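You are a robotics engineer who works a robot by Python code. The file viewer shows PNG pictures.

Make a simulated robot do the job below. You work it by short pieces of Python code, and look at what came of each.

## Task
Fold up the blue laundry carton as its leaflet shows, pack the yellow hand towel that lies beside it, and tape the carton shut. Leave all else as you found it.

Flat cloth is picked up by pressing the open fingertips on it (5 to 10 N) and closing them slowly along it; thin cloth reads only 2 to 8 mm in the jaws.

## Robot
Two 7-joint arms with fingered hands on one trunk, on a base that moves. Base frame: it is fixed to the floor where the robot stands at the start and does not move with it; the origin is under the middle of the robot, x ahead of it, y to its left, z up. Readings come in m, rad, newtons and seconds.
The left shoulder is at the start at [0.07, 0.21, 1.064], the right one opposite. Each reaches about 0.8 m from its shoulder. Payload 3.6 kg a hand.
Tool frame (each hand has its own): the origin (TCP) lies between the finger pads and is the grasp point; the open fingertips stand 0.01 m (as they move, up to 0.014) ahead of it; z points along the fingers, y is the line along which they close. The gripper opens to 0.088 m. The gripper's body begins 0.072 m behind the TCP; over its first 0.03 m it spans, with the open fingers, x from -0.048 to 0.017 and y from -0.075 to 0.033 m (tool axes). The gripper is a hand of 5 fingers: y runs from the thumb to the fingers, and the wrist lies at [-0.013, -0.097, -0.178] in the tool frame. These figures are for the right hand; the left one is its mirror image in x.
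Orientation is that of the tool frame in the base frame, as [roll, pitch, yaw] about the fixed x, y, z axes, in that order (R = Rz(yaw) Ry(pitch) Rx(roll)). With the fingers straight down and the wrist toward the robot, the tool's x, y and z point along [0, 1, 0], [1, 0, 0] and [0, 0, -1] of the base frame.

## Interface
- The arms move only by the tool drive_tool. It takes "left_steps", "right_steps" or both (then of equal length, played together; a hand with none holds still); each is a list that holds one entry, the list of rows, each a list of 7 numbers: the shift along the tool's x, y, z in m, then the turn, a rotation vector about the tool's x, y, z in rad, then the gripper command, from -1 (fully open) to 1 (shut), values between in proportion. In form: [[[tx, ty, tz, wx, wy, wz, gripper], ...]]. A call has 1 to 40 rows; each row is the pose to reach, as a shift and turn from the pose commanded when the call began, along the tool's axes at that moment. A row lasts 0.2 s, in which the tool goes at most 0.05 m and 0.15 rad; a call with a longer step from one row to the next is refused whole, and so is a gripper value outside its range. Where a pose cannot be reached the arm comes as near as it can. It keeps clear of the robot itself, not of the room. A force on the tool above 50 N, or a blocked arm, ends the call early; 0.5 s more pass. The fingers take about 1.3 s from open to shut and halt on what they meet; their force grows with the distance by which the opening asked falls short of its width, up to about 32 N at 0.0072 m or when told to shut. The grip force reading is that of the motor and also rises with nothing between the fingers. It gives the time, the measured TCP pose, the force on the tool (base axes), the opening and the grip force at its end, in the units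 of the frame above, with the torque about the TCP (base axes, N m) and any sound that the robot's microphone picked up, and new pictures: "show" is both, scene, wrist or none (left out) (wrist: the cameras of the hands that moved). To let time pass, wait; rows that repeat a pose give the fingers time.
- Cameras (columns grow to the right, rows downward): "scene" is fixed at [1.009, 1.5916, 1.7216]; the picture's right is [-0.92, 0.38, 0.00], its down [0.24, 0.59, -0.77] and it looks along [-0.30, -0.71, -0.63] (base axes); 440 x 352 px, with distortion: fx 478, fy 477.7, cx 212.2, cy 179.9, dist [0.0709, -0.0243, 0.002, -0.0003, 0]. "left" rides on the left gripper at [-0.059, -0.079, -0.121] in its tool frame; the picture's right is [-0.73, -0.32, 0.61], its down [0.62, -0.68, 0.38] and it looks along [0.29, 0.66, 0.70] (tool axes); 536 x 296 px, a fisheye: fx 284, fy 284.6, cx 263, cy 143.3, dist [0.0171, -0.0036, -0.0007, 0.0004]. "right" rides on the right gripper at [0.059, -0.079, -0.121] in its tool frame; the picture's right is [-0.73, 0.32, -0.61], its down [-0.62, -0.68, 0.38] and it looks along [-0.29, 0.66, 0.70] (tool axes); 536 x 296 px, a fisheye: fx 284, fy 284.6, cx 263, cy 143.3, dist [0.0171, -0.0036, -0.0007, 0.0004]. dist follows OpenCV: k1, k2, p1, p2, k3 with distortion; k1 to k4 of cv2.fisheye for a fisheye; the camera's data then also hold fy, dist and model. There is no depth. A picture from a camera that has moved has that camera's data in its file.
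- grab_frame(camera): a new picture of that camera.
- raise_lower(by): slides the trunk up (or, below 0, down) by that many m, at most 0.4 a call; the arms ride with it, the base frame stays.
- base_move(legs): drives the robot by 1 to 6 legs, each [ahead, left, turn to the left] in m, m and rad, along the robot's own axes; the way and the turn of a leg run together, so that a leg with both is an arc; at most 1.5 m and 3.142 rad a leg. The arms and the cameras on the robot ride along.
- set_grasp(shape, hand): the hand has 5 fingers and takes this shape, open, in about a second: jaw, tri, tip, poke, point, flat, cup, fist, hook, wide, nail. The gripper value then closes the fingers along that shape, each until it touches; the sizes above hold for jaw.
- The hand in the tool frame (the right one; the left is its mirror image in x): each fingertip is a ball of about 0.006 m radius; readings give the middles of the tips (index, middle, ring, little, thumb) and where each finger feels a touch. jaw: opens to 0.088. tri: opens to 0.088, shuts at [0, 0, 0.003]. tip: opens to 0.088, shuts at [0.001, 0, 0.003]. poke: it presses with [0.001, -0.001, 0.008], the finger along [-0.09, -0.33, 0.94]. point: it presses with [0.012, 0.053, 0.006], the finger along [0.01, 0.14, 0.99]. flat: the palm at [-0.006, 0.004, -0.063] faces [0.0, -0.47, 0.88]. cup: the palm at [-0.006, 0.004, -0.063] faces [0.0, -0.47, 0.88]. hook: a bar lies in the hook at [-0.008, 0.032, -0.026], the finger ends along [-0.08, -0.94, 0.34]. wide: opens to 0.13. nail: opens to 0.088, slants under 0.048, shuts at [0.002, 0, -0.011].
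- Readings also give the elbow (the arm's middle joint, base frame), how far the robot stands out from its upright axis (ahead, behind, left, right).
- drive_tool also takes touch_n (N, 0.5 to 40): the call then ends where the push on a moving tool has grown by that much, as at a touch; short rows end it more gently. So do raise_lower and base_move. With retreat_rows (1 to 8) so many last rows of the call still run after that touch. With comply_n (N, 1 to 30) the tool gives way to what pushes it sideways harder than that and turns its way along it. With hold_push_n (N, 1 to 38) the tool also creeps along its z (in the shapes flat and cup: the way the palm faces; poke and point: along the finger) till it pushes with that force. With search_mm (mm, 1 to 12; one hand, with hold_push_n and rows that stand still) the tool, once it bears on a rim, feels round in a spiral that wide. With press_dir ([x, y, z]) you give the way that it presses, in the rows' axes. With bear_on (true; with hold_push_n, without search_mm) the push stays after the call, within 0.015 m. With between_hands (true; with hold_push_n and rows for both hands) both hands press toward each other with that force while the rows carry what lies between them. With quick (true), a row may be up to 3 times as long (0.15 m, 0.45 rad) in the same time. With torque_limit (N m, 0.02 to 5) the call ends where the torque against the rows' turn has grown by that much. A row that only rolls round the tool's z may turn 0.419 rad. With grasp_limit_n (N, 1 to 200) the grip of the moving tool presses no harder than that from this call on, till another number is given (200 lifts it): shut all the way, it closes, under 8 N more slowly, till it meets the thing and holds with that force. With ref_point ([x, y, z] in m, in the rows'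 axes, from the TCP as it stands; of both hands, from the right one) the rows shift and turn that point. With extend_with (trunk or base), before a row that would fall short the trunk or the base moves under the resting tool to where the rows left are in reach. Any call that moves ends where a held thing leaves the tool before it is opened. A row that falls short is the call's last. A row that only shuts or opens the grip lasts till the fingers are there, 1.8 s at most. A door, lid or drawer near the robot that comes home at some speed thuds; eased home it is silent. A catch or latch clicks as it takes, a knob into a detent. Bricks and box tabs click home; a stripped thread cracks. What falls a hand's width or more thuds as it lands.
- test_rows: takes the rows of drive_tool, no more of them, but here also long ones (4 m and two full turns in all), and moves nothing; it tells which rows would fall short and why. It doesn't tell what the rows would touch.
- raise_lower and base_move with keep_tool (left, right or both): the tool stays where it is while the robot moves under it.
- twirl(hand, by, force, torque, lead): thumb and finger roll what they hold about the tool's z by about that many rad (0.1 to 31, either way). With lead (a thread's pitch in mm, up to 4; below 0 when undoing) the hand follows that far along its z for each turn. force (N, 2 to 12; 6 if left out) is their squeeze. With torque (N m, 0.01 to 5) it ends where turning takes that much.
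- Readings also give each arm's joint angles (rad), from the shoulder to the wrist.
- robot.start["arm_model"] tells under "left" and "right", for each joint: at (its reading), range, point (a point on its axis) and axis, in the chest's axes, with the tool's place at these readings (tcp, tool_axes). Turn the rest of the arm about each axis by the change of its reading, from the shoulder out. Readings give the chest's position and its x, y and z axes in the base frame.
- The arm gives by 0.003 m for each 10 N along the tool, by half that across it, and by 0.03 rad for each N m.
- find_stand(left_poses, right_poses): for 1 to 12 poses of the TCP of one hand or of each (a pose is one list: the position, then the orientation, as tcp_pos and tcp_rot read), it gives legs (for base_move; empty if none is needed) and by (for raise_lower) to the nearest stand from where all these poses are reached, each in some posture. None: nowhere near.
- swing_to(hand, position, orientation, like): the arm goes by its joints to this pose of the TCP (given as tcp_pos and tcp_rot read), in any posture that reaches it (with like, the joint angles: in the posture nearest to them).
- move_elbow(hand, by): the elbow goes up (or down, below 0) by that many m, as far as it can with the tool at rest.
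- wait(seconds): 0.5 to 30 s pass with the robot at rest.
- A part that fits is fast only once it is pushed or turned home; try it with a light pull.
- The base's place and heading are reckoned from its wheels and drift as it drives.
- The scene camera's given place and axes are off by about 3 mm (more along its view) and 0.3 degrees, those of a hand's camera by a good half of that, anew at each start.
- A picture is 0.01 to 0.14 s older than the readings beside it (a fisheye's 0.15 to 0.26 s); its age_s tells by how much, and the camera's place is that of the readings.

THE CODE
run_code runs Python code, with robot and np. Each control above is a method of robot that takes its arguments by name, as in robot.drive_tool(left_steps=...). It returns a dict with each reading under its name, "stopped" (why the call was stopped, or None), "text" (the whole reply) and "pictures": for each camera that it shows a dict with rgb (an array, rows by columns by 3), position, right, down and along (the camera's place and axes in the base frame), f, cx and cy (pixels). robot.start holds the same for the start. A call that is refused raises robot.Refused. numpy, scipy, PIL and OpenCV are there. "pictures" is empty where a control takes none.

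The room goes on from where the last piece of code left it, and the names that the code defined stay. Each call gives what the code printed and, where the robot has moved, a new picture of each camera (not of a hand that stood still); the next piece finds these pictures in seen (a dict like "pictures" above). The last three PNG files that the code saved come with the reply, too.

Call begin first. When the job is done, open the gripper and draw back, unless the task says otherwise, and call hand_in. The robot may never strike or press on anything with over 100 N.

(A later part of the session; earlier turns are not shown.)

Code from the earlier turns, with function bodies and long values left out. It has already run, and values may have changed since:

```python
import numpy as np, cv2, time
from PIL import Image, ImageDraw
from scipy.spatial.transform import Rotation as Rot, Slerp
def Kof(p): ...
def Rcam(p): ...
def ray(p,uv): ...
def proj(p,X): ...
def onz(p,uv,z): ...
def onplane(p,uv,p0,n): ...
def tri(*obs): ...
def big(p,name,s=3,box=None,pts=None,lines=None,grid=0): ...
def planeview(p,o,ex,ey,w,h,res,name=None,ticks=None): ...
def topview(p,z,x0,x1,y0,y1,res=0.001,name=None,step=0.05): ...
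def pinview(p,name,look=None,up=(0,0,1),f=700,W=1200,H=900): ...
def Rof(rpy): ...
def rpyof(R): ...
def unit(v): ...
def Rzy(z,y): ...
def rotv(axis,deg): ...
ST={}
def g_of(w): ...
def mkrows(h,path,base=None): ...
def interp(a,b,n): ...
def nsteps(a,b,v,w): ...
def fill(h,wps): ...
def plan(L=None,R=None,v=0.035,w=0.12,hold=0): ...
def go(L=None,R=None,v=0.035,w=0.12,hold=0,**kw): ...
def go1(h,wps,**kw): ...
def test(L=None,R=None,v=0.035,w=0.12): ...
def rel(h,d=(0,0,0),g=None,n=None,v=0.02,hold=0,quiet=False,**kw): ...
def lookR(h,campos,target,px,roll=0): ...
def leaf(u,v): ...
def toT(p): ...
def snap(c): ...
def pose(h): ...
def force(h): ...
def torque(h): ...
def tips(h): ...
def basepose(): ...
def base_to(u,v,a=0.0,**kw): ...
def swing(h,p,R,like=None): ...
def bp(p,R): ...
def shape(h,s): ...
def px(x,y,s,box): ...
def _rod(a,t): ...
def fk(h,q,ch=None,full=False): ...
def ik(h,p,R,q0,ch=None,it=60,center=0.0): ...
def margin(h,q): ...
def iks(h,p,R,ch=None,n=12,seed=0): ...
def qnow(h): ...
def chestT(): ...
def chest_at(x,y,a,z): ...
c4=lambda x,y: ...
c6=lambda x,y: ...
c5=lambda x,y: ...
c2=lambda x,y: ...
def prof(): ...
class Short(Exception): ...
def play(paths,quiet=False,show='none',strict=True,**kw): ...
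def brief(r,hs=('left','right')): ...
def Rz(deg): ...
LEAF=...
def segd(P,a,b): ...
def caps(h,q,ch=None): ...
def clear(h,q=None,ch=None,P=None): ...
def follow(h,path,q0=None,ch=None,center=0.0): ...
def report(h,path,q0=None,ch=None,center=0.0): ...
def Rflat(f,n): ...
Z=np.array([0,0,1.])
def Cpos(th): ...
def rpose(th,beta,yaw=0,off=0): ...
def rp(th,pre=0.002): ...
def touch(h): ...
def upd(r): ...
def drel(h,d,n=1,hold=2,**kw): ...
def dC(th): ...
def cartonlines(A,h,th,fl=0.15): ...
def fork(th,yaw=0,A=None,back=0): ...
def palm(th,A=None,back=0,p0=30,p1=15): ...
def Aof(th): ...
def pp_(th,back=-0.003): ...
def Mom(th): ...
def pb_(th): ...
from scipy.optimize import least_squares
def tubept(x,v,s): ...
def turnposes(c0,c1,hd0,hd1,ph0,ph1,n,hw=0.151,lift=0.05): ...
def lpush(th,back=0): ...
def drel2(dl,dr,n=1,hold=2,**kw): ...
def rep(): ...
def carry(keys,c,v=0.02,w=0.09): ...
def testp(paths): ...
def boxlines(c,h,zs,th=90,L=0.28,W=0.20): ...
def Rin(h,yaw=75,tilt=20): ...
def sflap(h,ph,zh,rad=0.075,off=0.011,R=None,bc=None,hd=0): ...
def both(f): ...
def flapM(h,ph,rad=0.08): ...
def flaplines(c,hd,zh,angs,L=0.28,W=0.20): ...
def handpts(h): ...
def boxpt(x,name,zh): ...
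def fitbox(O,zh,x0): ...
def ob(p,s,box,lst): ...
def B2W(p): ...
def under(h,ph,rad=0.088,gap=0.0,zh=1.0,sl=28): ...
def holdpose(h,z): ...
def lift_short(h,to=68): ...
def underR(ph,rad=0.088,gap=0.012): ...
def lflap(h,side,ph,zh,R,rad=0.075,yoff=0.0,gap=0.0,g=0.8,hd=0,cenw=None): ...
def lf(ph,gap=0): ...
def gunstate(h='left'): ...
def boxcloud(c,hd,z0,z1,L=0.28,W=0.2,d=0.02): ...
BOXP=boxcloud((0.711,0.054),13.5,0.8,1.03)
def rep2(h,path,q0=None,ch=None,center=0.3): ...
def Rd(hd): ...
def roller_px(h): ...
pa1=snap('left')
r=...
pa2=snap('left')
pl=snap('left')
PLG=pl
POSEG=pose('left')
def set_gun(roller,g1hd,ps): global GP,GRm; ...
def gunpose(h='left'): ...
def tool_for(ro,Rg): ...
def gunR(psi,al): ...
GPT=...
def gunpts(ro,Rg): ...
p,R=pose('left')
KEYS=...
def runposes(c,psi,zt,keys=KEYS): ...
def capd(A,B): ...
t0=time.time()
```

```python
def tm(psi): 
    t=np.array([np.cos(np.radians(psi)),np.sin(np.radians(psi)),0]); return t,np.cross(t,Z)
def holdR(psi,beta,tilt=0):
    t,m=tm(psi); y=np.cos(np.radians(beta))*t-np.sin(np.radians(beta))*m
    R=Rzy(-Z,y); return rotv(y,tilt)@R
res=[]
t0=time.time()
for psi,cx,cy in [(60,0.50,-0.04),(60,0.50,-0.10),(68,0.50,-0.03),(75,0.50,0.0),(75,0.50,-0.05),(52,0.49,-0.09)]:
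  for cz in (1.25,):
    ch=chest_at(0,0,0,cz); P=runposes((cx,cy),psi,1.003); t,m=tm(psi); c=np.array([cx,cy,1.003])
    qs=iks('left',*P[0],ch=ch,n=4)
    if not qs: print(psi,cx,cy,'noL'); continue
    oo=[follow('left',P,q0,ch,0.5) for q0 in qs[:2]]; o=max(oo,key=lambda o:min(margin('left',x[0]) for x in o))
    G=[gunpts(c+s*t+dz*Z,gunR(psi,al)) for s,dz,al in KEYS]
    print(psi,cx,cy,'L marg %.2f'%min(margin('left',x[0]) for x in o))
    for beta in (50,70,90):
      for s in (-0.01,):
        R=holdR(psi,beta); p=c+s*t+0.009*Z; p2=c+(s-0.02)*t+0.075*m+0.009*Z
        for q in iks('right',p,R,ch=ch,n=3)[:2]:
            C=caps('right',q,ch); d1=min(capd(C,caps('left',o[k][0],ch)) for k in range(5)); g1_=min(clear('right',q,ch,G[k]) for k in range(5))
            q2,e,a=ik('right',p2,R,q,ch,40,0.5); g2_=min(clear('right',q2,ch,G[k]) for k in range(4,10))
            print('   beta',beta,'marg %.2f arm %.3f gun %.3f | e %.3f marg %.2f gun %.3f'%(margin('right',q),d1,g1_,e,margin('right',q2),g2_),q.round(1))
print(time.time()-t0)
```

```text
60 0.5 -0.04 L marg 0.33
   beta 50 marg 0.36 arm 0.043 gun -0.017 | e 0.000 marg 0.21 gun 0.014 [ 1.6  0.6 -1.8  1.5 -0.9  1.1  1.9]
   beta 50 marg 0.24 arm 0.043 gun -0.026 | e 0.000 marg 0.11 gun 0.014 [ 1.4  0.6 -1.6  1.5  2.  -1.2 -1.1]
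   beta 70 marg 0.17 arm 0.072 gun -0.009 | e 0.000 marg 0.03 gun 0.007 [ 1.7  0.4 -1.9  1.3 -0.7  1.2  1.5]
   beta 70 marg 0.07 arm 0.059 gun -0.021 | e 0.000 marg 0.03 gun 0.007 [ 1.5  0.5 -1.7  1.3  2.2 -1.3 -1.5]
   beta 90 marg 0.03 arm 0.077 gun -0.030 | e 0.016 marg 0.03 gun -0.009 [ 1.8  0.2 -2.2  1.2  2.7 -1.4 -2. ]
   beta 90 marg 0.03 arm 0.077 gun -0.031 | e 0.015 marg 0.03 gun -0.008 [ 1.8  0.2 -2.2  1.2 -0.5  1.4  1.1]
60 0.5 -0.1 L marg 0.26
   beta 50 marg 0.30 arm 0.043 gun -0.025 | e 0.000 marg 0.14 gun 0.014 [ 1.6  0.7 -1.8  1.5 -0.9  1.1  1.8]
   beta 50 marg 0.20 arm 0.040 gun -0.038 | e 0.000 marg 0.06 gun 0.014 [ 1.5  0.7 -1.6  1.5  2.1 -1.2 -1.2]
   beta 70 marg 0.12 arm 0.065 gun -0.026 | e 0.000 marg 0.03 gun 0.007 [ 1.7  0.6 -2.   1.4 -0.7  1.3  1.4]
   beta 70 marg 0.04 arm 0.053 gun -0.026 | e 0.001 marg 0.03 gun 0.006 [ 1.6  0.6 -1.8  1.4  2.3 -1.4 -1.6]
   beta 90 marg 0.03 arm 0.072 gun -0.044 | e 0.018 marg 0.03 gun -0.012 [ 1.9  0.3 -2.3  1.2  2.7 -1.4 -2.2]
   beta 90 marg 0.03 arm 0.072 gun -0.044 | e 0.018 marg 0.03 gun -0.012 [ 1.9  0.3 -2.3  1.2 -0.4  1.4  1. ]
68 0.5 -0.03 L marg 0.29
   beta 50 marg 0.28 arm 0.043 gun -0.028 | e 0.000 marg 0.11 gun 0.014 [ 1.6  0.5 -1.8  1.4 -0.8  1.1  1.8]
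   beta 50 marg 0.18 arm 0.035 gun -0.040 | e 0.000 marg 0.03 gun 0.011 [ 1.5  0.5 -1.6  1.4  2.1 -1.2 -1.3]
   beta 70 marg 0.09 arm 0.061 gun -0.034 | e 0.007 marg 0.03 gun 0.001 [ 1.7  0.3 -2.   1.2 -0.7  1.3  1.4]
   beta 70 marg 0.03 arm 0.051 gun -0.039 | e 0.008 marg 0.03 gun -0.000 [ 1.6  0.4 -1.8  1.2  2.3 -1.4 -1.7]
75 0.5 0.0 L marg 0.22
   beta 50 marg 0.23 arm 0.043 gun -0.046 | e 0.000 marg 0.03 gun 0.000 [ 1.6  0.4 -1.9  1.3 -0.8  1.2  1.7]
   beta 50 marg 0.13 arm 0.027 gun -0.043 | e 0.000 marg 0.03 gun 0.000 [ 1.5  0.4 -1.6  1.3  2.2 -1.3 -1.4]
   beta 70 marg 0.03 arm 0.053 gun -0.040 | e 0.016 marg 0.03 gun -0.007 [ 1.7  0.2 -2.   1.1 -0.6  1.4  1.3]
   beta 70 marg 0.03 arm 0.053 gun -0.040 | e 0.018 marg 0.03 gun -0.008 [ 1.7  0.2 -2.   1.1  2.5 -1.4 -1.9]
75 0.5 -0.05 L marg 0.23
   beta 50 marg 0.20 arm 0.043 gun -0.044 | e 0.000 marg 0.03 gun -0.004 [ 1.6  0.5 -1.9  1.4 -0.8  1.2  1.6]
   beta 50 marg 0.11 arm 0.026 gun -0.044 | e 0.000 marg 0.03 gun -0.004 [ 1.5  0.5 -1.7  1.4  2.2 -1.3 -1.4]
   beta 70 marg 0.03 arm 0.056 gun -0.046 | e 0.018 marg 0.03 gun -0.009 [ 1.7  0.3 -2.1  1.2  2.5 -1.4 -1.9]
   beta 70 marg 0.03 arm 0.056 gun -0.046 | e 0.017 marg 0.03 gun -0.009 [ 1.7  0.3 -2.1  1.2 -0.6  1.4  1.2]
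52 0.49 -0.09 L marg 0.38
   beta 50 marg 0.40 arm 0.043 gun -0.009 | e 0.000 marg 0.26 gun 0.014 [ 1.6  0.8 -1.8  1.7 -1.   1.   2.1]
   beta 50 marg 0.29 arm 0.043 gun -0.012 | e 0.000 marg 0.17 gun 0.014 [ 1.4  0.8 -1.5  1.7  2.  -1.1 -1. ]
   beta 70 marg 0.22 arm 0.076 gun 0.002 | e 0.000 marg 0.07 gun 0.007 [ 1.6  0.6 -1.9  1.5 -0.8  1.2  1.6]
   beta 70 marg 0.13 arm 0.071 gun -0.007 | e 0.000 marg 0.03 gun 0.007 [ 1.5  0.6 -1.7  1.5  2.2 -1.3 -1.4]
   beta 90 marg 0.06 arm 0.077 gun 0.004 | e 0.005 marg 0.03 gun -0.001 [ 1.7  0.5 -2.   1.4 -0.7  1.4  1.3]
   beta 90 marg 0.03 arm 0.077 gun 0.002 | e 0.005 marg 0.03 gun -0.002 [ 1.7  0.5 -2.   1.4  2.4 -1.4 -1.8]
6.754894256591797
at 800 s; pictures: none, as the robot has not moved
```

```python
def sweep(h,p,R,q,ch,step=0.2,n=9):
    out=[q]
    for sgn in(1,-1):
        qq=q.copy(); prev=None
        for i in range(n):
            pp,RR,P,A=fk(h,qq,ch,True); J=np.r_[np.cross(A,pp-P).T,A.T]; v=np.linalg.svd(J)[2][-1]
            if prev is None: v=v*sgn
            elif v@prev<0: v=-v
            prev=v; qq,e,a=ik(h,p,R,qq+step*v,ch,10)
            if e>0.001 or a>0.01 or margin(h,qq)<0.04: break
            out.append(qq)
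    return out
FL_F=unit([0,0.88,0.47]); FL_N=unit([0,-0.47,0.88])
def flatR(f,n):
    A=np.array([np.cross(FL_F,FL_N),FL_F,FL_N]).T; f=unit(f); n=unit(n-f*(np.array(n)@f)); B=np.array([np.cross(f,n),f,n]).T; return B@A.T
def flatpose(tip,fh,pitch=3):
    f=np.array([np.cos(np.radians(fh))*np.cos(np.radians(pitch)),np.sin(np.radians(fh))*np.cos(np.radians(pitch)),-np.sin(np.radians(pitch))])
    R=flatR(f,-Z); return np.array(tip)-R@[-0.009,0.087,-0.016],R
t0=time.time(); out=[]
for psi in (38,45,52,58):
 for cx in (0.44,0.50):
  for cy in (-0.08,0.0,0.08):
    cz=1.2; ch=chest_at(0,0,0,cz); P=runposes((cx,cy),psi,1.003); t,m=tm(psi); c=np.array([cx,cy,1.003])
    q0,e,a=ik('left',*P[0],np.array([0.8,0.2,-1.5,2.1,0.1,-0.9,-1.2]),ch,60,0.5)
    o=follow('left',P,q0,ch,0.5); ms=[round(margin('left',x[0]),2) if x[1]<0.002 else -round(x[1],2) for x in o]
    G=np.vstack([gunpts(c+s*t+dz*Z,gunR(psi,al)) for s,dz,al in KEYS[:5]])
    best=(-1,)
    for fy in (45,60):
        p,R=flatpose(c+0.06*t-0.03*m+0.007*Z,psi+fy)
        for q in iks('right',p,R,ch=ch,n=2)[:1]:
            for qq in sweep('right',p,R,q,ch):
                g=clear('right',qq,ch,G)
                if margin('right',qq)>0.1 and g>best[0]: best=(g,fy,round(margin('right',qq),2),qq.round(1))
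    print(psi,cx,cy,'L',[float(x) for x in (ms[0],ms[3],ms[6],ms[8],ms[9])],'R',best)
print(time.time()-t0)
```

```text
38 0.44 -0.08 L [0.19, 0.11, 0.54, 0.36, 0.61] R (np.float64(0.042), 60, 0.19, array([ 1.5,  0.9, -1.8,  1.6,  2.7, -0.9, -1.6]))
38 0.44 0.0 L [-0.02, -0.03, 0.35, 0.18, 0.44] R (np.float64(0.061), 60, 0.45, array([ 1. ,  0.7, -1.2,  1.6,  2.1, -1. , -1.1]))
38 0.44 0.08 L [-0.06, -0.06, 0.13, -0.01, 0.23] R (np.float64(0.061), 60, 0.45, array([ 1. ,  0.4, -1.1,  1.6,  1.9, -1. , -1. ]))
38 0.5 -0.08 L [0.3, 0.26, 0.36, 0.13, 0.45] R (np.float64(0.043), 60, 0.15, array([ 1.4,  0.7, -1.8,  1.3,  2.7, -1. , -1.6]))
38 0.5 0.0 L [0.09, 0.07, 0.03, -0.01, 0.03] R (np.float64(0.061), 60, 0.34, array([ 1.1,  0.5, -1.2,  1.3,  2.2, -1.1, -1.3]))
38 0.5 0.08 L [-0.02, -0.02, -0.01, -0.02, -0.01] R (np.float64(0.061), 60, 0.34, array([ 1.1,  0.3, -1.1,  1.2,  2. , -1.1, -1.1]))
45 0.44 -0.08 L [0.28, 0.18, 0.71, 0.55, 0.76] R (np.float64(0.029), 60, 0.18, array([ 1.5,  0.8, -1.8,  1.5,  2.7, -1. , -1.6]))
45 0.44 0.0 L [0.03, -0.02, 0.52, 0.35, 0.61] R (np.float64(0.058), 60, 0.13, array([ 1.5,  0.6, -1.9,  1.5,  2.7, -0.8, -1.6]))
45 0.44 0.08 L [-0.05, -0.06, 0.05, 0.03, 0.07] R (np.float64(0.061), 60, 0.36, array([ 1. ,  0.4, -1.2,  1.5,  2. , -1.1, -1.1]))
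45 0.5 -0.08 L [0.39, 0.32, 0.57, 0.39, 0.66] R (np.float64(0.019), 45, 0.45, array([ 1.1,  0.8, -1.2,  1.5,  2.2, -1. , -1.2]))
45 0.5 0.0 L [0.15, 0.1, 0.39, 0.2, 0.48] R (np.float64(0.048), 60, 0.1, array([ 1.5,  0.5, -1.8,  1.2,  2.8, -1. , -1.6]))
45 0.5 0.08 L [-0.01, -0.02, 0.03, -0.01, 0.03] R (np.float64(0.061), 60, 0.34, array([ 1.2,  0.3, -1.4,  1.1,  2.3, -1.1, -1.4]))
52 0.44 -0.08 L [0.32, 0.26, 0.66, 0.72, 0.6] R (np.float64(0.019), 45, 0.45, array([ 1. ,  0.9, -1.3,  1.7,  2.3, -1. , -1.3]))
52 0.44 0.0 L [0.11, -0.01, 0.67, 0.51, 0.65] R (np.float64(0.041), 60, 0.13, array([ 1.5,  0.6, -1.8,  1.4,  2.7, -1. , -1.6]))
52 0.44 0.08 L [-0.04, -0.06, 0.44, 0.29, 0.55] R (np.float64(0.061), 60, 0.38, array([ 1.2,  0.4, -1.5,  1.3,  2.3, -1. , -1.4]))
52 0.5 -0.08 L [0.4, 0.39, 0.76, 0.6, 0.86] R (np.float64(0.002), 45, 0.31, array([ 1.3,  0.8, -1.6,  1.4,  2.5, -1. , -1.5]))
52 0.5 0.0 L [0.23, 0.16, 0.58, 0.41, 0.68] R (np.float64(0.019), 45, 0.45, array([ 1.2,  0.6, -1.3,  1.4,  2.2, -1. , -1.2]))
52 0.5 0.08 L [0.04, -0.01, 0.1, 0.03, 0.12] R (np.float64(0.033), 60, 0.23, array([ 1.4,  0.2, -1.6,  0.9,  2.6, -1.2, -1.6]))
58 0.44 -0.08 L [0.26, 0.3, 0.51, 0.7, 0.47] R (np.float64(0.009), 45, 0.15, array([ 1.5,  0.9, -1.9,  1.7,  2.7, -0.9, -1.6]))
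58 0.44 0.0 L [0.2, 0.07, 0.59, 0.63, 0.52] R (np.float64(0.023), 60, 0.15, array([ 1.5,  0.5, -1.8,  1.3,  2.7, -1.1, -1.7]))
58 0.44 0.08 L [-0.02, -0.05, 0.55, 0.41, 0.64] R (np.float64(0.045), 60, 0.2, array([ 1.4,  0.3, -1.7,  1.2,  2.7, -1.1, -1.6]))
58 0.5 -0.08 L [0.33, 0.44, 0.77, 0.75, 0.71] R (np.float64(-0.024), 45, 0.29, array([ 1.3,  0.7, -1.6,  1.3,  2.5, -1.1, -1.6]))
58 0.5 0.0 L [0.31, 0.21, 0.72, 0.56, 0.76] R (np.float64(0.005), 45, 0.3, array([ 1.4,  0.6, -1.6,  1.3,  2.6, -1. , -1.5]))
58 0.5 0.08 L [0.1, 0.03, 0.51, 0.34, 0.62] R (np.float64(0.019), 45, 0.48, array([ 1.3,  0.4, -1.5,  1.2,  2.4, -0.9, -1.3]))
18.633731365203857
at 800 s; pictures: none, as the robot has not moved
```

```python
def gripinfo(h='left'): print('w %.4f gf %.1f'%(ST[h+'_width'],ST[h+'_gripper_force']), ST.get(h+'_touch'), force(h).round(1), torque(h).round(2))
pa0=snap('left'); gripinfo()
upd(robot.wait(seconds=10)); gripinfo(); pa1=snap('left')
Image.fromarray(np.vstack([PLG['rgb'],pa0['rgb'],pa1['rgb']])).save('a.png')
ps=snap('scene'); pr=snap('right'); big(ps,'b.png',6,box=(70,35,220,170),lines=boxlines((0.711,0.054),13.5,[0.8,1.0])); big(pr,'c.png',2,lines=boxlines((0.711,0.054),13.5,[0.8,1.0]))
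```

```text
w 0.0985 gf 31.8 [[-0.0059, 0.0486, -0.0116], [0.0092, 0.0497, 0.0018], [0.0232, 0.0504, -0.0071], None, [-0.0008, -0.0537, -0.0137]] [ 1.3  0.4 -3.4] [-0.09 -0.1   0.04]
w 0.0991 gf 31.8 [[-0.0038, 0.0481, -0.0055], [0.0087, 0.0499, 0.0016], [0.0233, 0.0494, -0.0059], None, [-0.0001, -0.0542, -0.0147]] [ 0.8  0.1 -4.3] [-0.04 -0.08  0.01]
at 810 s; pictures: scene, a.png, b.png, c.png
```

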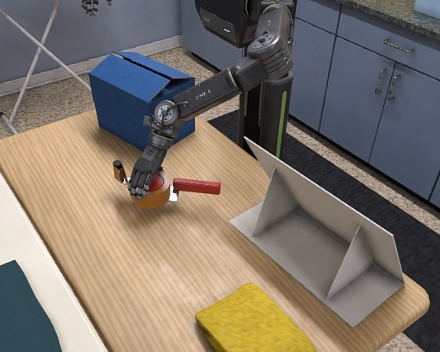

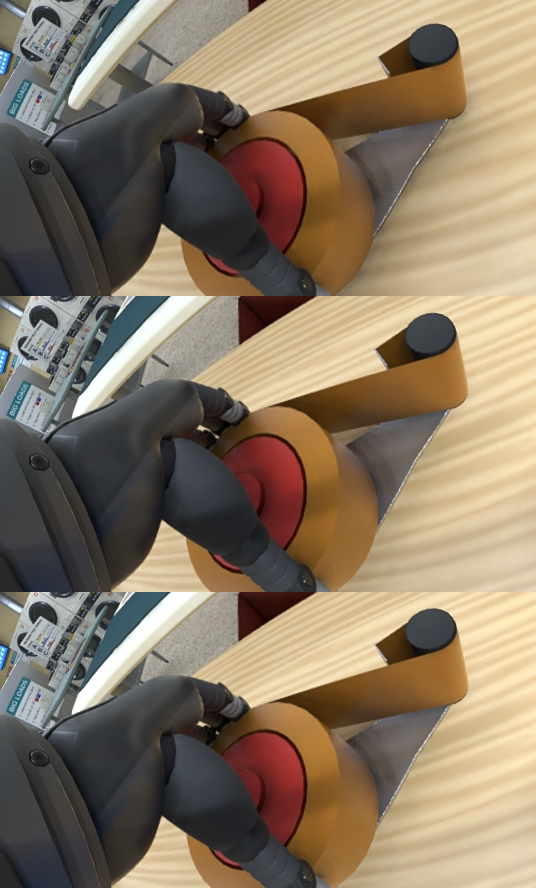

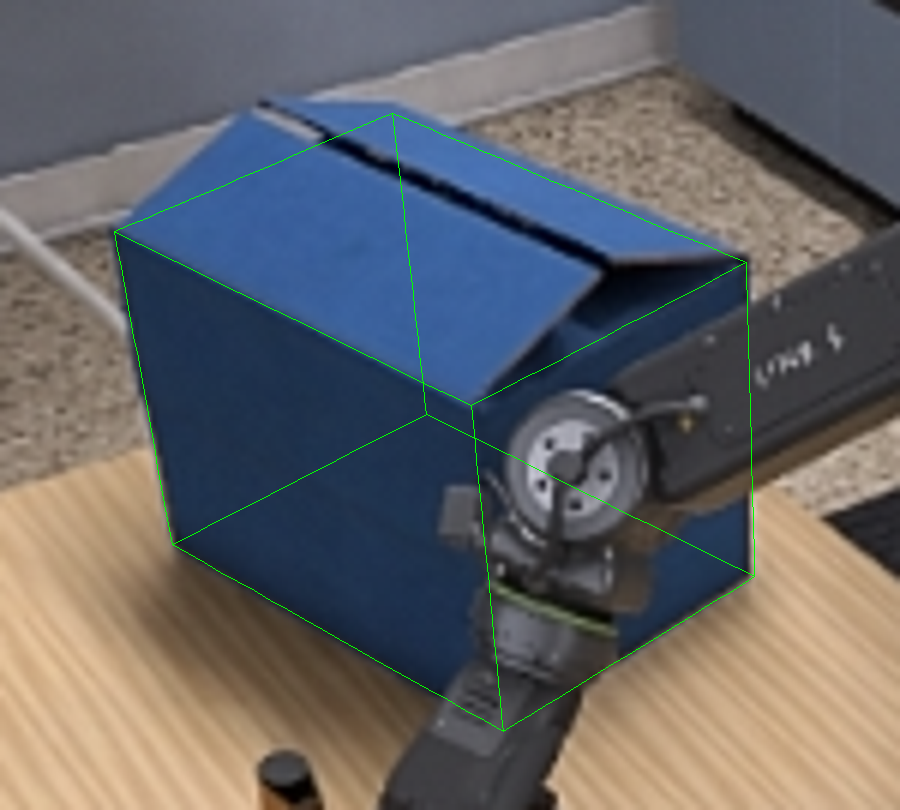

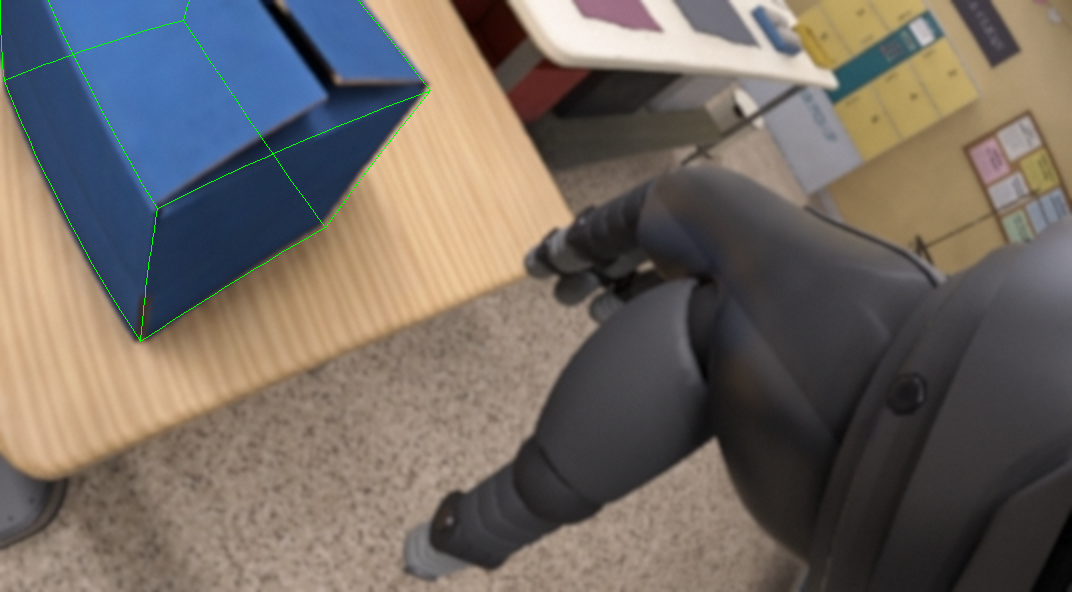

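```python
def gunclear(path,P): 
    out=1e9
    for p,R,*_ in path:
        G=gunpts(p+R@GP,R@GRm); out=min(out,np.linalg.norm(G[:,None]-P[None],axis=2).min())
    return round(float(out),3)
p,R=pose('left')
W=[([0.88,0.37,0.95],None,None),([0.82,0.34,1.12],None,None)]
pa=plan(L=W); rep2('left',pa['left']); print(gunclear(pa['left'],LEAF),gunclear(pa['left'],BOXP)); test(L=W)
```

```text
left err 0.000 0.000 marg 0.08 leaf 0.097 box 0.081 qend [ 2.14  1.05 -1.97  1.99  1.25 -1.34  1.29]
0.105 0.081
9 rows: every row is in reach
left fingertips at the last pose, as now bent (base frame): [[0.771, 0.537, 1.121], [0.764, 0.549, 1.119], [0.757, 0.561, 1.121], [0.747, 0.57, 1.137], [0.672, 0.481, 1.124]]
at 810 s; pictures: scene
```

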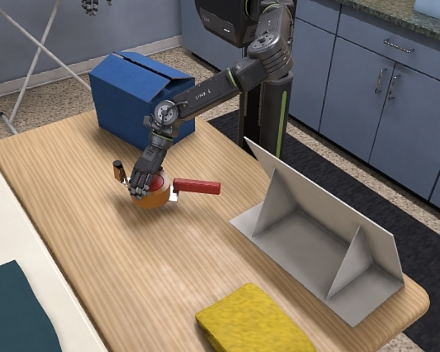

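```python
go(L=W,v=0.025); gripinfo()
upd(robot.raise_lower(by=0.05)); base_to(0.16,0.066,0); print(chestT()[0])
p,R=pose('left'); _,Rt=tool_for([0,0,0],gunR(60,92))
rv=Rot.from_matrix(Rt@R.T).as_rotvec(); ang=np.linalg.norm(rv); ax=rv/ang; print(np.degrees(ang),ax)
pt=np.array([0.66,0.20,1.20])
for a in (ang,ang-2*np.pi):
    path=[(p+(pt-p)*u,Rot.from_rotvec(ax*a*u).as_matrix()@R,1) for u in np.linspace(0,1,31)[1:]]
    rep2('left',path); print(gunclear(path,LEAF),gunclear(path,BOXP)); testp({'left':path})
```

```text
t=813.0
  L p=[0.8204 0.3408 1.1193] y=[0.95 0.32 0.  ] z=[ 0. -0. -1.] F=[-0.3 -0.3 -4.2] w=0.0991 gf=31.8 q=[ 2.2  1.  -2.   2.   1.3 -1.3  1.3]
  left_touch: [[-0.0036, 0.048, -0.0045], [0.0087, 0.0503, 0.0012], [0.0221, 0.0485, -0.0048], -, [-0.0009, -0.0542, -0.012]]
w 0.0991 gf 31.8 [[-0.0036, 0.048, -0.0045], [0.0087, 0.0503, 0.0012], [0.0221, 0.0485, -0.0048], None, [-0.0009, -0.0542, -0.012]] [-0.3 -0.3 -4.2] [-0.02 -0.09  0.03]
t=816.3
  L p=[0.6935 0.3389 1.1699] y=[0.95 0.32 0.  ] z=[ 0.   -0.01 -1.  ] F=[-0.1 -0.3 -4.6] w=0.0991 gf=31.9 q=[ 2.2  1.1 -2.1  2.1  1.3 -1.3  1.3]
  R p=[ 0.5567 -0.2424  1.17  ] y=[ 0.87  0.5  -0.  ] z=[-0. -0. -1.] F=[ 0.7  0.1 -0.4] w=0.0820 gf=0.0 q=[ 2.   1.7 -1.6  2.3  1.7 -1.2  0.2]
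  left_touch: [[-0.0035, 0.0488, -0.0048], [0.0092, 0.0496, 0.0008], [0.0219, 0.0485, -0.0049], -, [-0.0009, -0.0549, -0.0123]]
base [ 0.1588  0.0627 -0.004 ]
[0.2086 0.0665 1.2628]
173.85492111280294 [ 0.5793 -0.4051 -0.7073]
left err 0.013 0.015 marg 0.03 leaf 0.236 box 0.137 qend [ 0.66  1.2  -0.5   2.3   1.75 -0.68 -2.33]
0.194 0.059
30 rows: every row is in reach
left err 0.009 0.037 marg 0.03 leaf 0.228 box 0.129 qend [ 2.44  1.28 -2.54  2.3   2.83 -0.21  2.97]
0.197 0.079
30 rows: every row is in reach
at 816 s; pictures: scene, right, left
```

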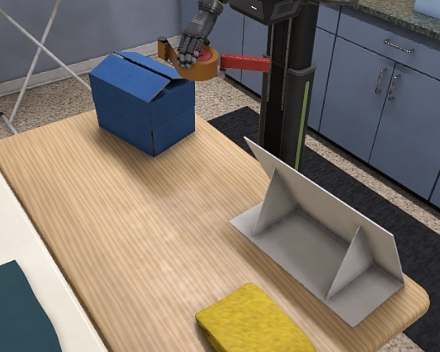

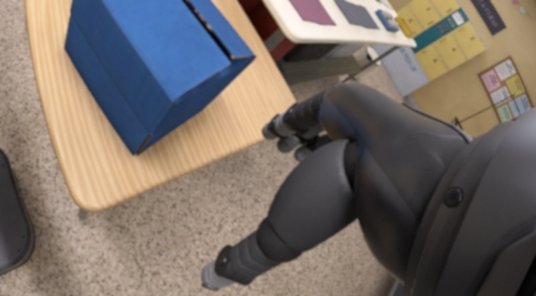

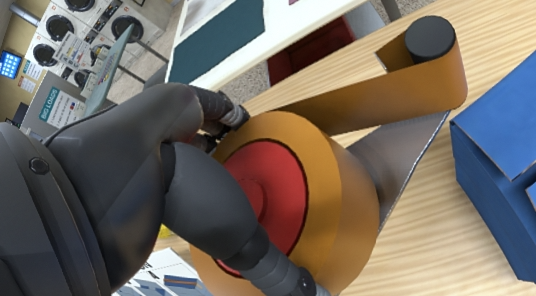

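```python
pt=np.array([0.70,0.24,1.20])
path=[(p+(pt-p)*u,Rot.from_rotvec(ax*ang*u).as_matrix()@R,1) for u in np.linspace(0,1,41)[1:]]
print(gunclear(path,BOXP))
play({'left':path[:20]}); gripinfo(); pa0=snap('left')
if ST['left_touch'][4] is not None and ST['left_touch'][4][2]<-0.008:
    play({'left':path[20:]}); gripinfo()
pa1=snap('left'); Image.fromarray(np.vstack([pa0['rgb'],pa1['rgb']])).save('a.png')
```

```text
0.067
t=821.0
  L p=[0.6937 0.2899 1.1851] y=[ 0.5  -0.82  0.28] z=[ 0.79  0.3  -0.53] F=[-0.5 -0.8 -2.9] w=0.0984 gf=31.9 q=[ 2.1  1.3 -2.1  2.4  0.3 -0.8  0.5]
  left_touch: [[-0.0048, 0.0482, -0.0034], [0.0081, 0.0497, 0.0007], [0.022, 0.0494, -0.004], -, [-0.0027, -0.0562, -0.0096]]
w 0.0984 gf 31.9 [[-0.0048, 0.0482, -0.0034], [0.0081, 0.0497, 0.0007], [0.022, 0.0494, -0.004], None, [-0.0027, -0.0562, -0.0096]] [-0.5 -0.8 -2.9] [-0.1   0.05 -0.01]
t=826.2
  L p=[0.7016 0.2387 1.1995] y=[-0.43 -0.73 -0.53] z=[ 0.86 -0.51  0.  ] F=[ 0.2  0.9 -3.2] w=0.0976 gf=32.1 q=[ 2.2  1.3 -2.3  2.1 -0.4  0.4 -0.1]
  left_touch: [[-0.0062, 0.0488, -0.0021], [0.0084, 0.0506, 0.0001], [0.022, 0.0493, -0.0036], -, [-0.0024, -0.0545, -0.0094]]
w 0.0976 gf 32.1 [[-0.0062, 0.0488, -0.0021], [0.0084, 0.0506, 0.0001], [0.022, 0.0493, -0.0036], None, [-0.0024, -0.0545, -0.0094]] [ 0.2  0.9 -3.2] [0.04 0.09 0.01]
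at 826 s; pictures: scene, left, a.png
```

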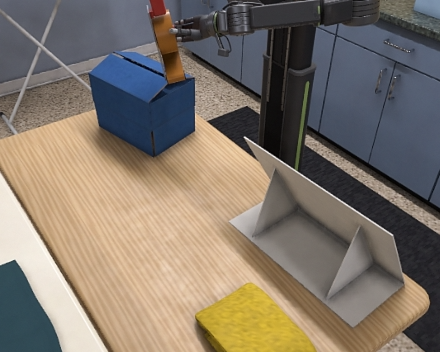

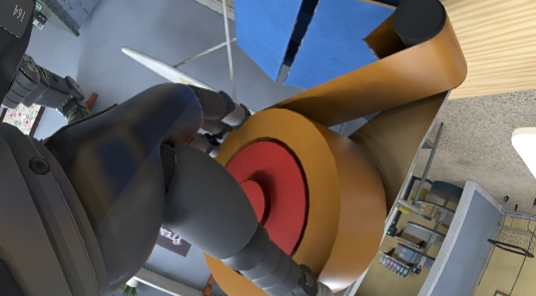

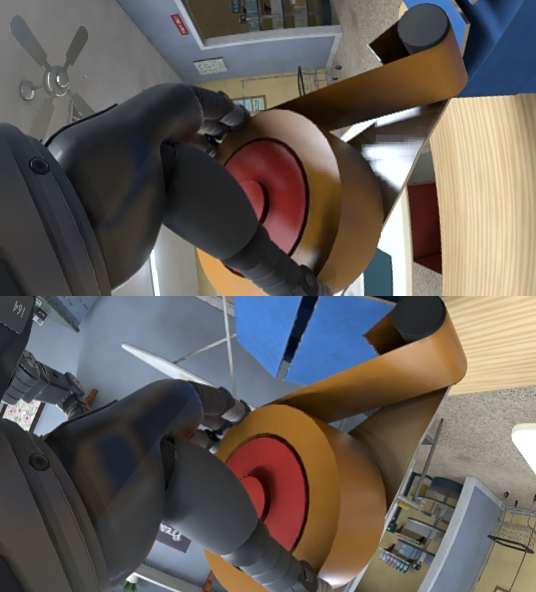

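```python
shape('right','hook'); ims=[]
for g in (-1,0,0.5,1):
    rel('right',g=g,hold=1,quiet=True); print(g,ST['right_width'],np.array(ST['right_fingertips']).round(4).tolist()); ims.append(snap('right')['rgb'])
rel('right',g=-1,hold=1,quiet=True)
Image.fromarray(np.vstack([np.hstack(ims[:2]),np.hstack(ims[2:])])).save('a.png'); gripinfo()
pl=snap('left'); big(pl,'b.png',2)
```

```text
-1 0.0401 [[0.0068, 0.0288, -0.0136], [-0.0088, 0.0308, -0.0094], [-0.0239, 0.026, -0.0136], [-0.0393, 0.0185, -0.0257], [0.0415, 0.0401, -0.0351]]
0 0.0199 [[0.0058, 0.0104, -0.0285], [-0.0081, 0.0097, -0.0239], [-0.0235, 0.0067, -0.0289], [-0.037, 0.0039, -0.0383], [0.0408, 0.0411, -0.0346]]
0.5 0.0099 [[0.0054, 0.004, -0.0374], [-0.0082, 0.0052, -0.0332], [-0.023, 0.0014, -0.038], [-0.0376, -0.0004, -0.0446], [0.0408, 0.0411, -0.0346]]
1 0.0005 [[0.0071, 0.0013, -0.0497], [-0.0085, 0.0015, -0.0476], [-0.0229, 0.0005, -0.051], [-0.0367, -0.0007, -0.0521], [0.033, 0.044, -0.0373]]
w 0.0976 gf 32.4 [[-0.0054, 0.0476, -0.0021], [0.007, 0.05, 0.0009], [0.021, 0.049, -0.0021], None, [-0.0018, -0.0551, -0.0088]] [-1.2 -0.1 -4.9] [0.03 0.04 0.  ]
at 835 s; pictures: scene, right, a.png, b.png
```

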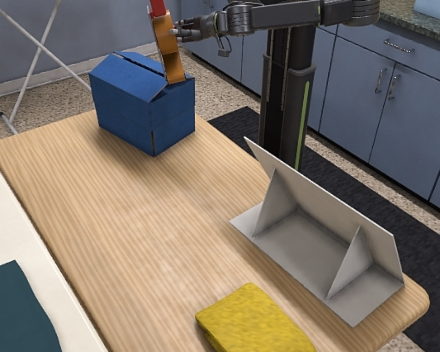

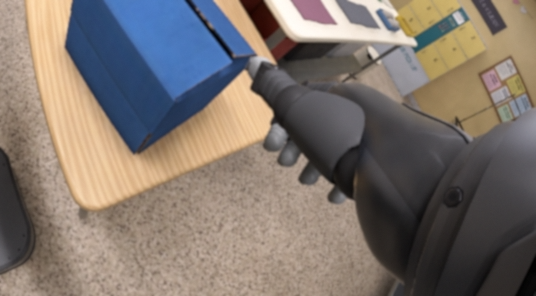

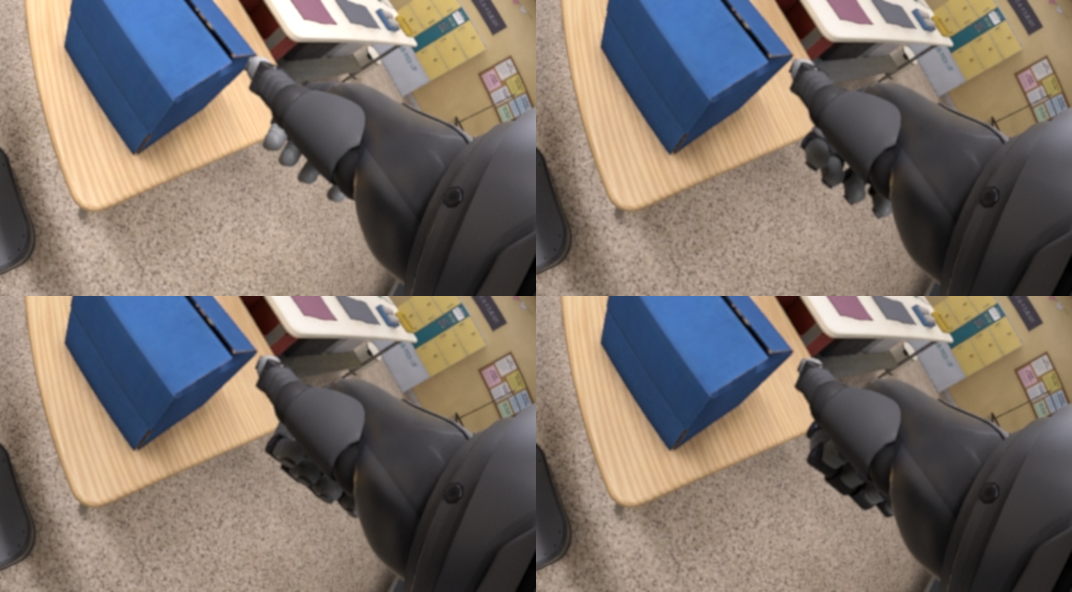

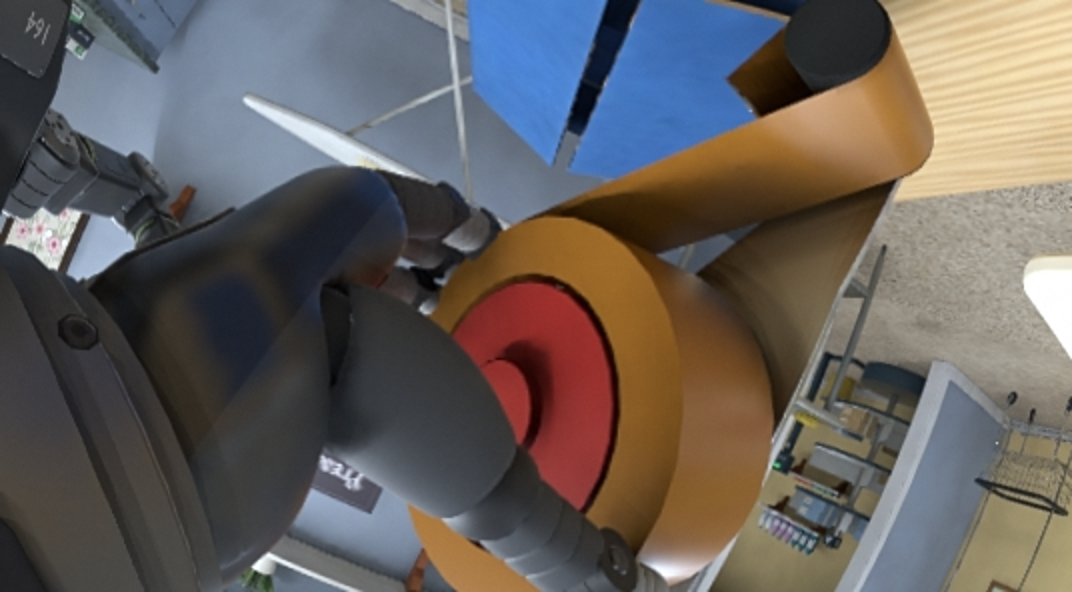

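```python
HUBG=np.array([-0.1042,0.0585,0.0])
def fitgun(p,s,rollerpts,corepts,rollpts,x0=None,box=(0,0)):
    ro,Rg=gunpose() if x0 is None else x0
    def res(x):
        R=Rot.from_rotvec(x[3:]).as_matrix()@Rg; o=ro+x[:3]; out=[]
        for pts,c,r in((rollerpts,[0,0,0.0255],0.012),(corepts,HUBG+[0,0,0.0255],0.0358),(rollpts,HUBG+[0,0,0.0255],0.052)):
            C=o+R@np.array(c); X=np.atleast_2d(onplane(p,[px(u,v,s,box) for u,v in pts],C,R[:,2])); out+=list(np.linalg.norm(X-C,axis=1)-r)
        return np.array(out)
    f=least_squares(res,np.zeros(6)); print('rms',np.sqrt(np.mean(f.fun**2)).round(5),'dx',f.x[:3].round(4),'rot(gun axes)',np.degrees(Rg.T@f.x[3:]).round(1))
    return ro+f.x[:3],Rot.from_rotvec(f.x[3:]).as_matrix()@Rg
ro,Rg=fitgun(pl,2,[(785,45),(800,78),(835,87),(870,68),(890,30),(880,3),(800,8)],[(530,281),(470,312),(580,305),(608,370),(608,440),(580,505)],[(540,216),(600,235),(650,295),(678,390),(672,470),(645,535),(480,255),(440,305)])
GP0,GRm0=GP.copy(),GRm.copy(); p,R=pose('left'); GP=R.T@(ro-p); GRm=R.T@Rg; print(GP,GRm.round(2),'hub in tool',GP+GRm@HUBG)
# right hook grasp (ii): tool x=-g1, f=+g3, n=+g2
TAIL=np.array([-0.289,0.032,0.0])
def hookpose(ro,Rg,y=0.018,z=-0.042,xt=0.016):
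    R=flatR(Rg[:,2],Rg[:,1]); return ro+Rg@TAIL-R@[xt,y,z],R
ch=chestT(); b=basepose()
for gam in (80,95):
 for eps in (0,25,50):
  for hx,hy in((0.68,0.10),(0.74,0.10),(0.68,0.18)):
    Rg_=gunR(gam-90,180-eps); ro_=np.array([hx,hy,1.17])-Rg_@HUBG
    pL,RL=tool_for(ro_,Rg_); pR,RR=hookpose(ro_,Rg_)
    qL,eL,_=ik('left',pL,RL,qnow('left'),ch,80,0.5); s=iks('right',pR,RR,ch,n=3)
    print(gam,eps,hx,hy,'L %.3f %.2f'%(eL,margin('left',qL)),qL.round(1),'R',[(round(margin('right',q),2),q.round(1).tolist()) for q in s[:1]], 'turn %.0f'%np.degrees(Rot.from_matrix(RL@R.T).magnitude()))
print(RR[:,0]@Rg_[:,0])
```

```text
rms 0.00072 dx [-0.0181  0.0102 -0.0064] rot(gun axes) [ -4.9 -12.4   0.2]
[-0.1152  0.0013 -0.0103] [[-0.84  0.5   0.23]
 [ 0.51  0.86 -0.02]
 [-0.21  0.09 -0.97]] hub in tool [ 0.0012 -0.0009  0.0166]
80 0 0.68 0.1 L 0.000 0.43 [ 1.5  0.9 -1.5  1.7 -0.9  1.  -1.6] R [(0.09, [1.3, 0.7, -1.3, 2.4, 1.1, -0.7, 0.4])] turn 117
80 0 0.74 0.1 L 0.000 0.33 [ 1.6  0.7 -1.5  1.4 -0.8  1.1 -1.8] R [(0.31, [1.3, 0.7, -1.2, 2.2, 1.3, -0.7, 0.1])] turn 117
80 0 0.68 0.18 L 0.000 0.30 [ 1.5  1.  -1.5  1.6 -0.8  1.1 -1.8] R [(0.25, [1.4, 0.4, -1.4, 2.3, 0.9, -0.8, 0.6])] turn 117
80 25 0.68 0.1 L 0.000 0.19 [ 1.7  0.7 -1.7  1.5 -0.6  1.2 -1.5] R [(0.29, [2.3, 0.6, -2.1, 2.2, 0.3, 0.2, 2.0])] turn 100
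80 25 0.74 0.1 L 0.000 0.05 [ 1.7  0.5 -1.8  1.1 -0.5  1.4 -1.6] R [(0.52, [1.3, 0.6, -1.1, 2.0, 1.8, -0.8, 0.1])] turn 100
80 25 0.68 0.18 L 0.000 0.06 [ 1.7  0.9 -1.8  1.4 -0.5  1.4 -1.6] R [(0.43, [1.5, 0.4, -1.3, 2.1, 1.5, -0.6, 0.6])] turn 100
80 50 0.68 0.1 L 0.006 0.03 [ 2.   0.5 -2.3  1.3  0.   1.4 -1.6] R [(0.48, [2.2, 0.6, -2.1, 1.9, 0.4, 0.6, 2.4])] turn 87
80 50 0.74 0.1 L 0.011 0.03 [ 1.8  0.5 -2.1  1.1 -0.2  1.4 -1.4] R [(0.51, [2.1, 0.5, -2.0, 1.7, 0.3, 0.8, 2.5])] turn 87
80 50 0.68 0.18 L 0.054 0.03 [ 2.2  0.6 -2.5  1.4  0.2  1.4 -1.8] R [(0.53, [1.3, 0.3, -1.0, 1.8, 1.9, -0.9, 0.5])] turn 87
95 0 0.68 0.1 L 0.000 0.59 [ 1.5  1.  -1.4  1.9 -1.2  0.8 -1.2] R [(0.19, [2.0, 0.8, -2.1, 2.3, -0.4, 0.3, 2.0])] turn 109
95 0 0.74 0.1 L 0.000 0.56 [ 1.5  0.8 -1.4  1.6 -1.1  0.9 -1.4] R [(0.42, [1.8, 0.8, -1.9, 2.1, -0.5, 0.5, 2.1])] turn 109
95 0 0.68 0.18 L 0.000 0.52 [ 1.5  1.1 -1.4  1.9 -1.   0.9 -1.5] R [(0.3, [2.1, 0.5, -2.1, 2.2, 0.2, 0.1, 1.6])] turn 109
95 25 0.68 0.1 L 0.000 0.42 [ 1.6  0.9 -1.5  1.7 -0.8  1.  -1.1] R [(0.42, [2.1, 0.8, -1.9, 2.1, -0.1, 0.6, 2.3])] turn 90
95 25 0.74 0.1 L 0.000 0.32 [ 1.6  0.7 -1.6  1.4 -0.7  1.1 -1.3] R [(0.64, [2.0, 0.7, -1.9, 1.8, -0.2, 0.8, 2.3])] turn 90
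95 25 0.68 0.18 L 0.000 0.28 [ 1.6  1.  -1.6  1.7 -0.7  1.1 -1.3] R [(0.52, [2.1, 0.5, -2.0, 2.0, 0.1, 0.5, 2.1])] turn 90
95 50 0.68 0.1 L 0.000 0.22 [ 1.6  0.8 -1.6  1.5 -0.5  1.2 -1. ] R [(0.46, [2.1, 0.6, -2.0, 1.8, 0.2, 1.0, 2.5])] turn 74
95 50 0.74 0.1 L 0.000 0.08 [ 1.6  0.6 -1.7  1.2 -0.4  1.3 -1.2] R [(0.29, [2.0, 0.5, -1.9, 1.5, 0.1, 1.1, 2.5])] turn 74
95 50 0.68 0.18 L 0.000 0.06 [ 1.7  0.9 -1.7  1.5 -0.4  1.3 -1.2] R [(0.56, [2.1, 0.4, -2.0, 1.7, 0.3, 0.9, 2.4])] turn 74
-1.0000000000000002
at 835 s; pictures: none, as the robot has not moved
```

```python
shape('right','flat'); print(np.array(ST['right_fingertips']).round(4).tolist())
Rg_=gunR(0,180-25); ro_=np.array([0.70,0.10,1.21])-Rg_@HUBG
pL,RL=tool_for(ro_,Rg_)
def hookpose(ro,Rg,f=0.028,n=0.012,xt=0.016):
    R=flatR(Rg[:,2],Rg[:,1]); c=np.array([xt,0.004,-0.063])+f*FL_F+n*FL_N; return ro+Rg@TAIL-R@c,R
pR,RR=hookpose(ro_,Rg_,f=0.10,n=0.08)
pa=plan(L=[(pL,RL,1)],w=0.085); rep2('left',pa['left']); print(gunclear(pa['left'],BOXP)); testp(pa)
pb=plan(R=[(pR+[0,-0.08,0],RR,-1),(pR,RR,-1)]); rep2('right',pb['right']); testp(pb); print(pR,RR.round(2))
```

```text
[[0.0087, 0.0772, -0.0163], [-0.0086, 0.0862, -0.0132], [-0.0273, 0.079, -0.0169], [-0.0454, 0.0607, -0.0275], [0.0335, 0.0477, -0.0386]]
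left err 0.000 0.000 marg 0.27 leaf 0.211 box 0.119 qend [ 1.71  0.79 -1.61  1.53 -0.67  1.14 -1.27]
0.084
20 rows: every row is in reach
right err 0.000 0.000 marg 0.09 leaf 0.602 box 0.202 qend [ 1.46  0.75 -0.85  1.86  2.32 -1.2  -0.09]
13 rows: every row is in reach
[0.5677 0.0262 1.3258] [[-0.91  0.2  -0.37]
 [ 0.    0.88  0.47]
 [ 0.42  0.43 -0.8 ]]
at 836 s; pictures: scene, right
```

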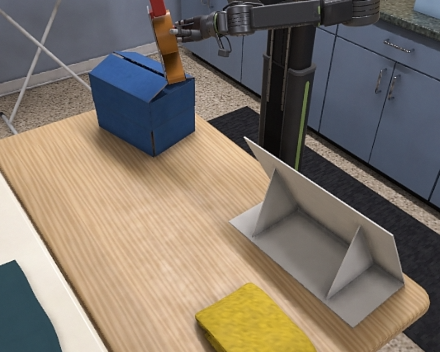

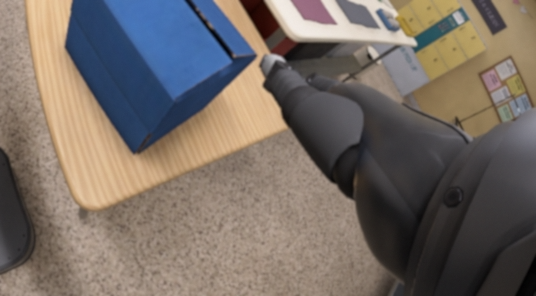

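```python
go(L=[(pL,RL,1)],R=[(pR+[0,-0.06,0],RR,-1)],w=0.10); gripinfo()
pl=snap('left'); pr=snap('right'); ps=snap('scene')
def gunlines(ro,Rg):
    L=[]
    for y in(0.022,0.042):
        for z in(-0.0155,0.0155): L.append((ro+Rg@[-0.161,y,z],ro+Rg@[-0.289,y,z]))
    c=[[-0.289,0.022,-0.0155],[-0.289,0.042,-0.0155],[-0.289,0.042,0.0155],[-0.289,0.022,0.0155]]
    L+=[(ro+Rg@c[i],ro+Rg@c[(i+1)%4]) for i in range(4)]
    for cc,r in((HUBG,0.052),(np.zeros(3),0.012)):
        for z in(-0.025,0.0255):
            P=[ro+Rg@(cc+[r*np.cos(a),r*np.sin(a),z]) for a in np.linspace(0,2*np.pi,17)]; L+=list(zip(P[:-1],P[1:]))
    return L
big(pl,'a.png',2,lines=gunlines(*gunpose())); big(pr,'b.png',2,lines=gunlines(*gunpose()))
```

```text
t=839.2
  L p=[0.7015 0.1476 1.2063] y=[-0.16 -0.15 -0.98] z=[ 0.08 -0.99  0.14] F=[-0.7 -0.4  0.7] w=0.0126 gf=31.9 q=[ 1.8  0.9 -1.9  1.7 -0.4  0.9 -1.1]
  R p=[ 0.5604 -0.0874  1.2848] y=[0.38 0.88 0.29] z=[-0.24  0.4  -0.89] F=[0.1 0.4 0.1] w=0.0804 gf=0.1 q=[ 1.9  1.2 -1.5  2.   2.5 -1.1 -0.3]
  stopped in row 15 (left hand): the held thing left the tool; the commanded pose is now the measured one
Traceback (most recent call last):
  File "code130", line 1, in <module>
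    go(L=[(pL,RL,1)],R=[(pR+[0,-0.06,0],RR,-1)],w=0.10); gripinfo()
    ~~^^^^^^^^^^^^^^^^^^^^^^^^^^^^^^^^^^^^^^^^^^^^^^^^^
Short: fell short or stopped
at 839 s; pictures: scene, right, left
```

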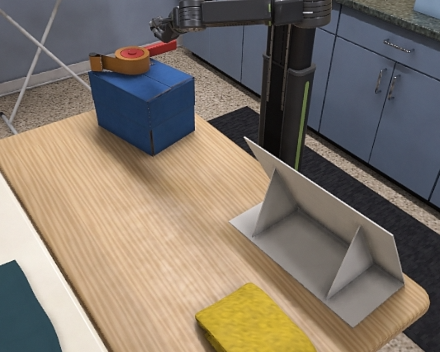

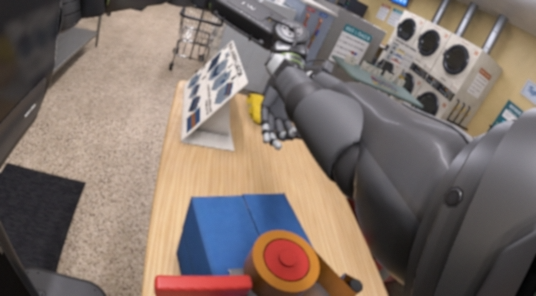

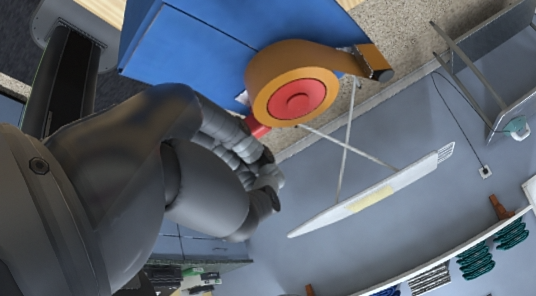

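```python
r=upd(robot.wait(seconds=1.0)); print([l for l in r['text'].split('\n') if 'sound' in l or 'thud' in l])
pl=snap('left'); pr=snap('right'); ps=snap('scene')
bl=boxlines((0.711,0.054),13.5,[0.8,1.0])
big(pl,'a.png',4,box=(100,0,420,200),lines=bl,grid=20); big(ps,'b.png',8,box=(75,30,215,165),lines=bl,grid=20); big(pr,'c.png',4,box=(130,170,400,296),lines=bl,grid=20)
```

```text
[]
at 841 s; pictures: scene, left, a.png, b.png, c.png
```

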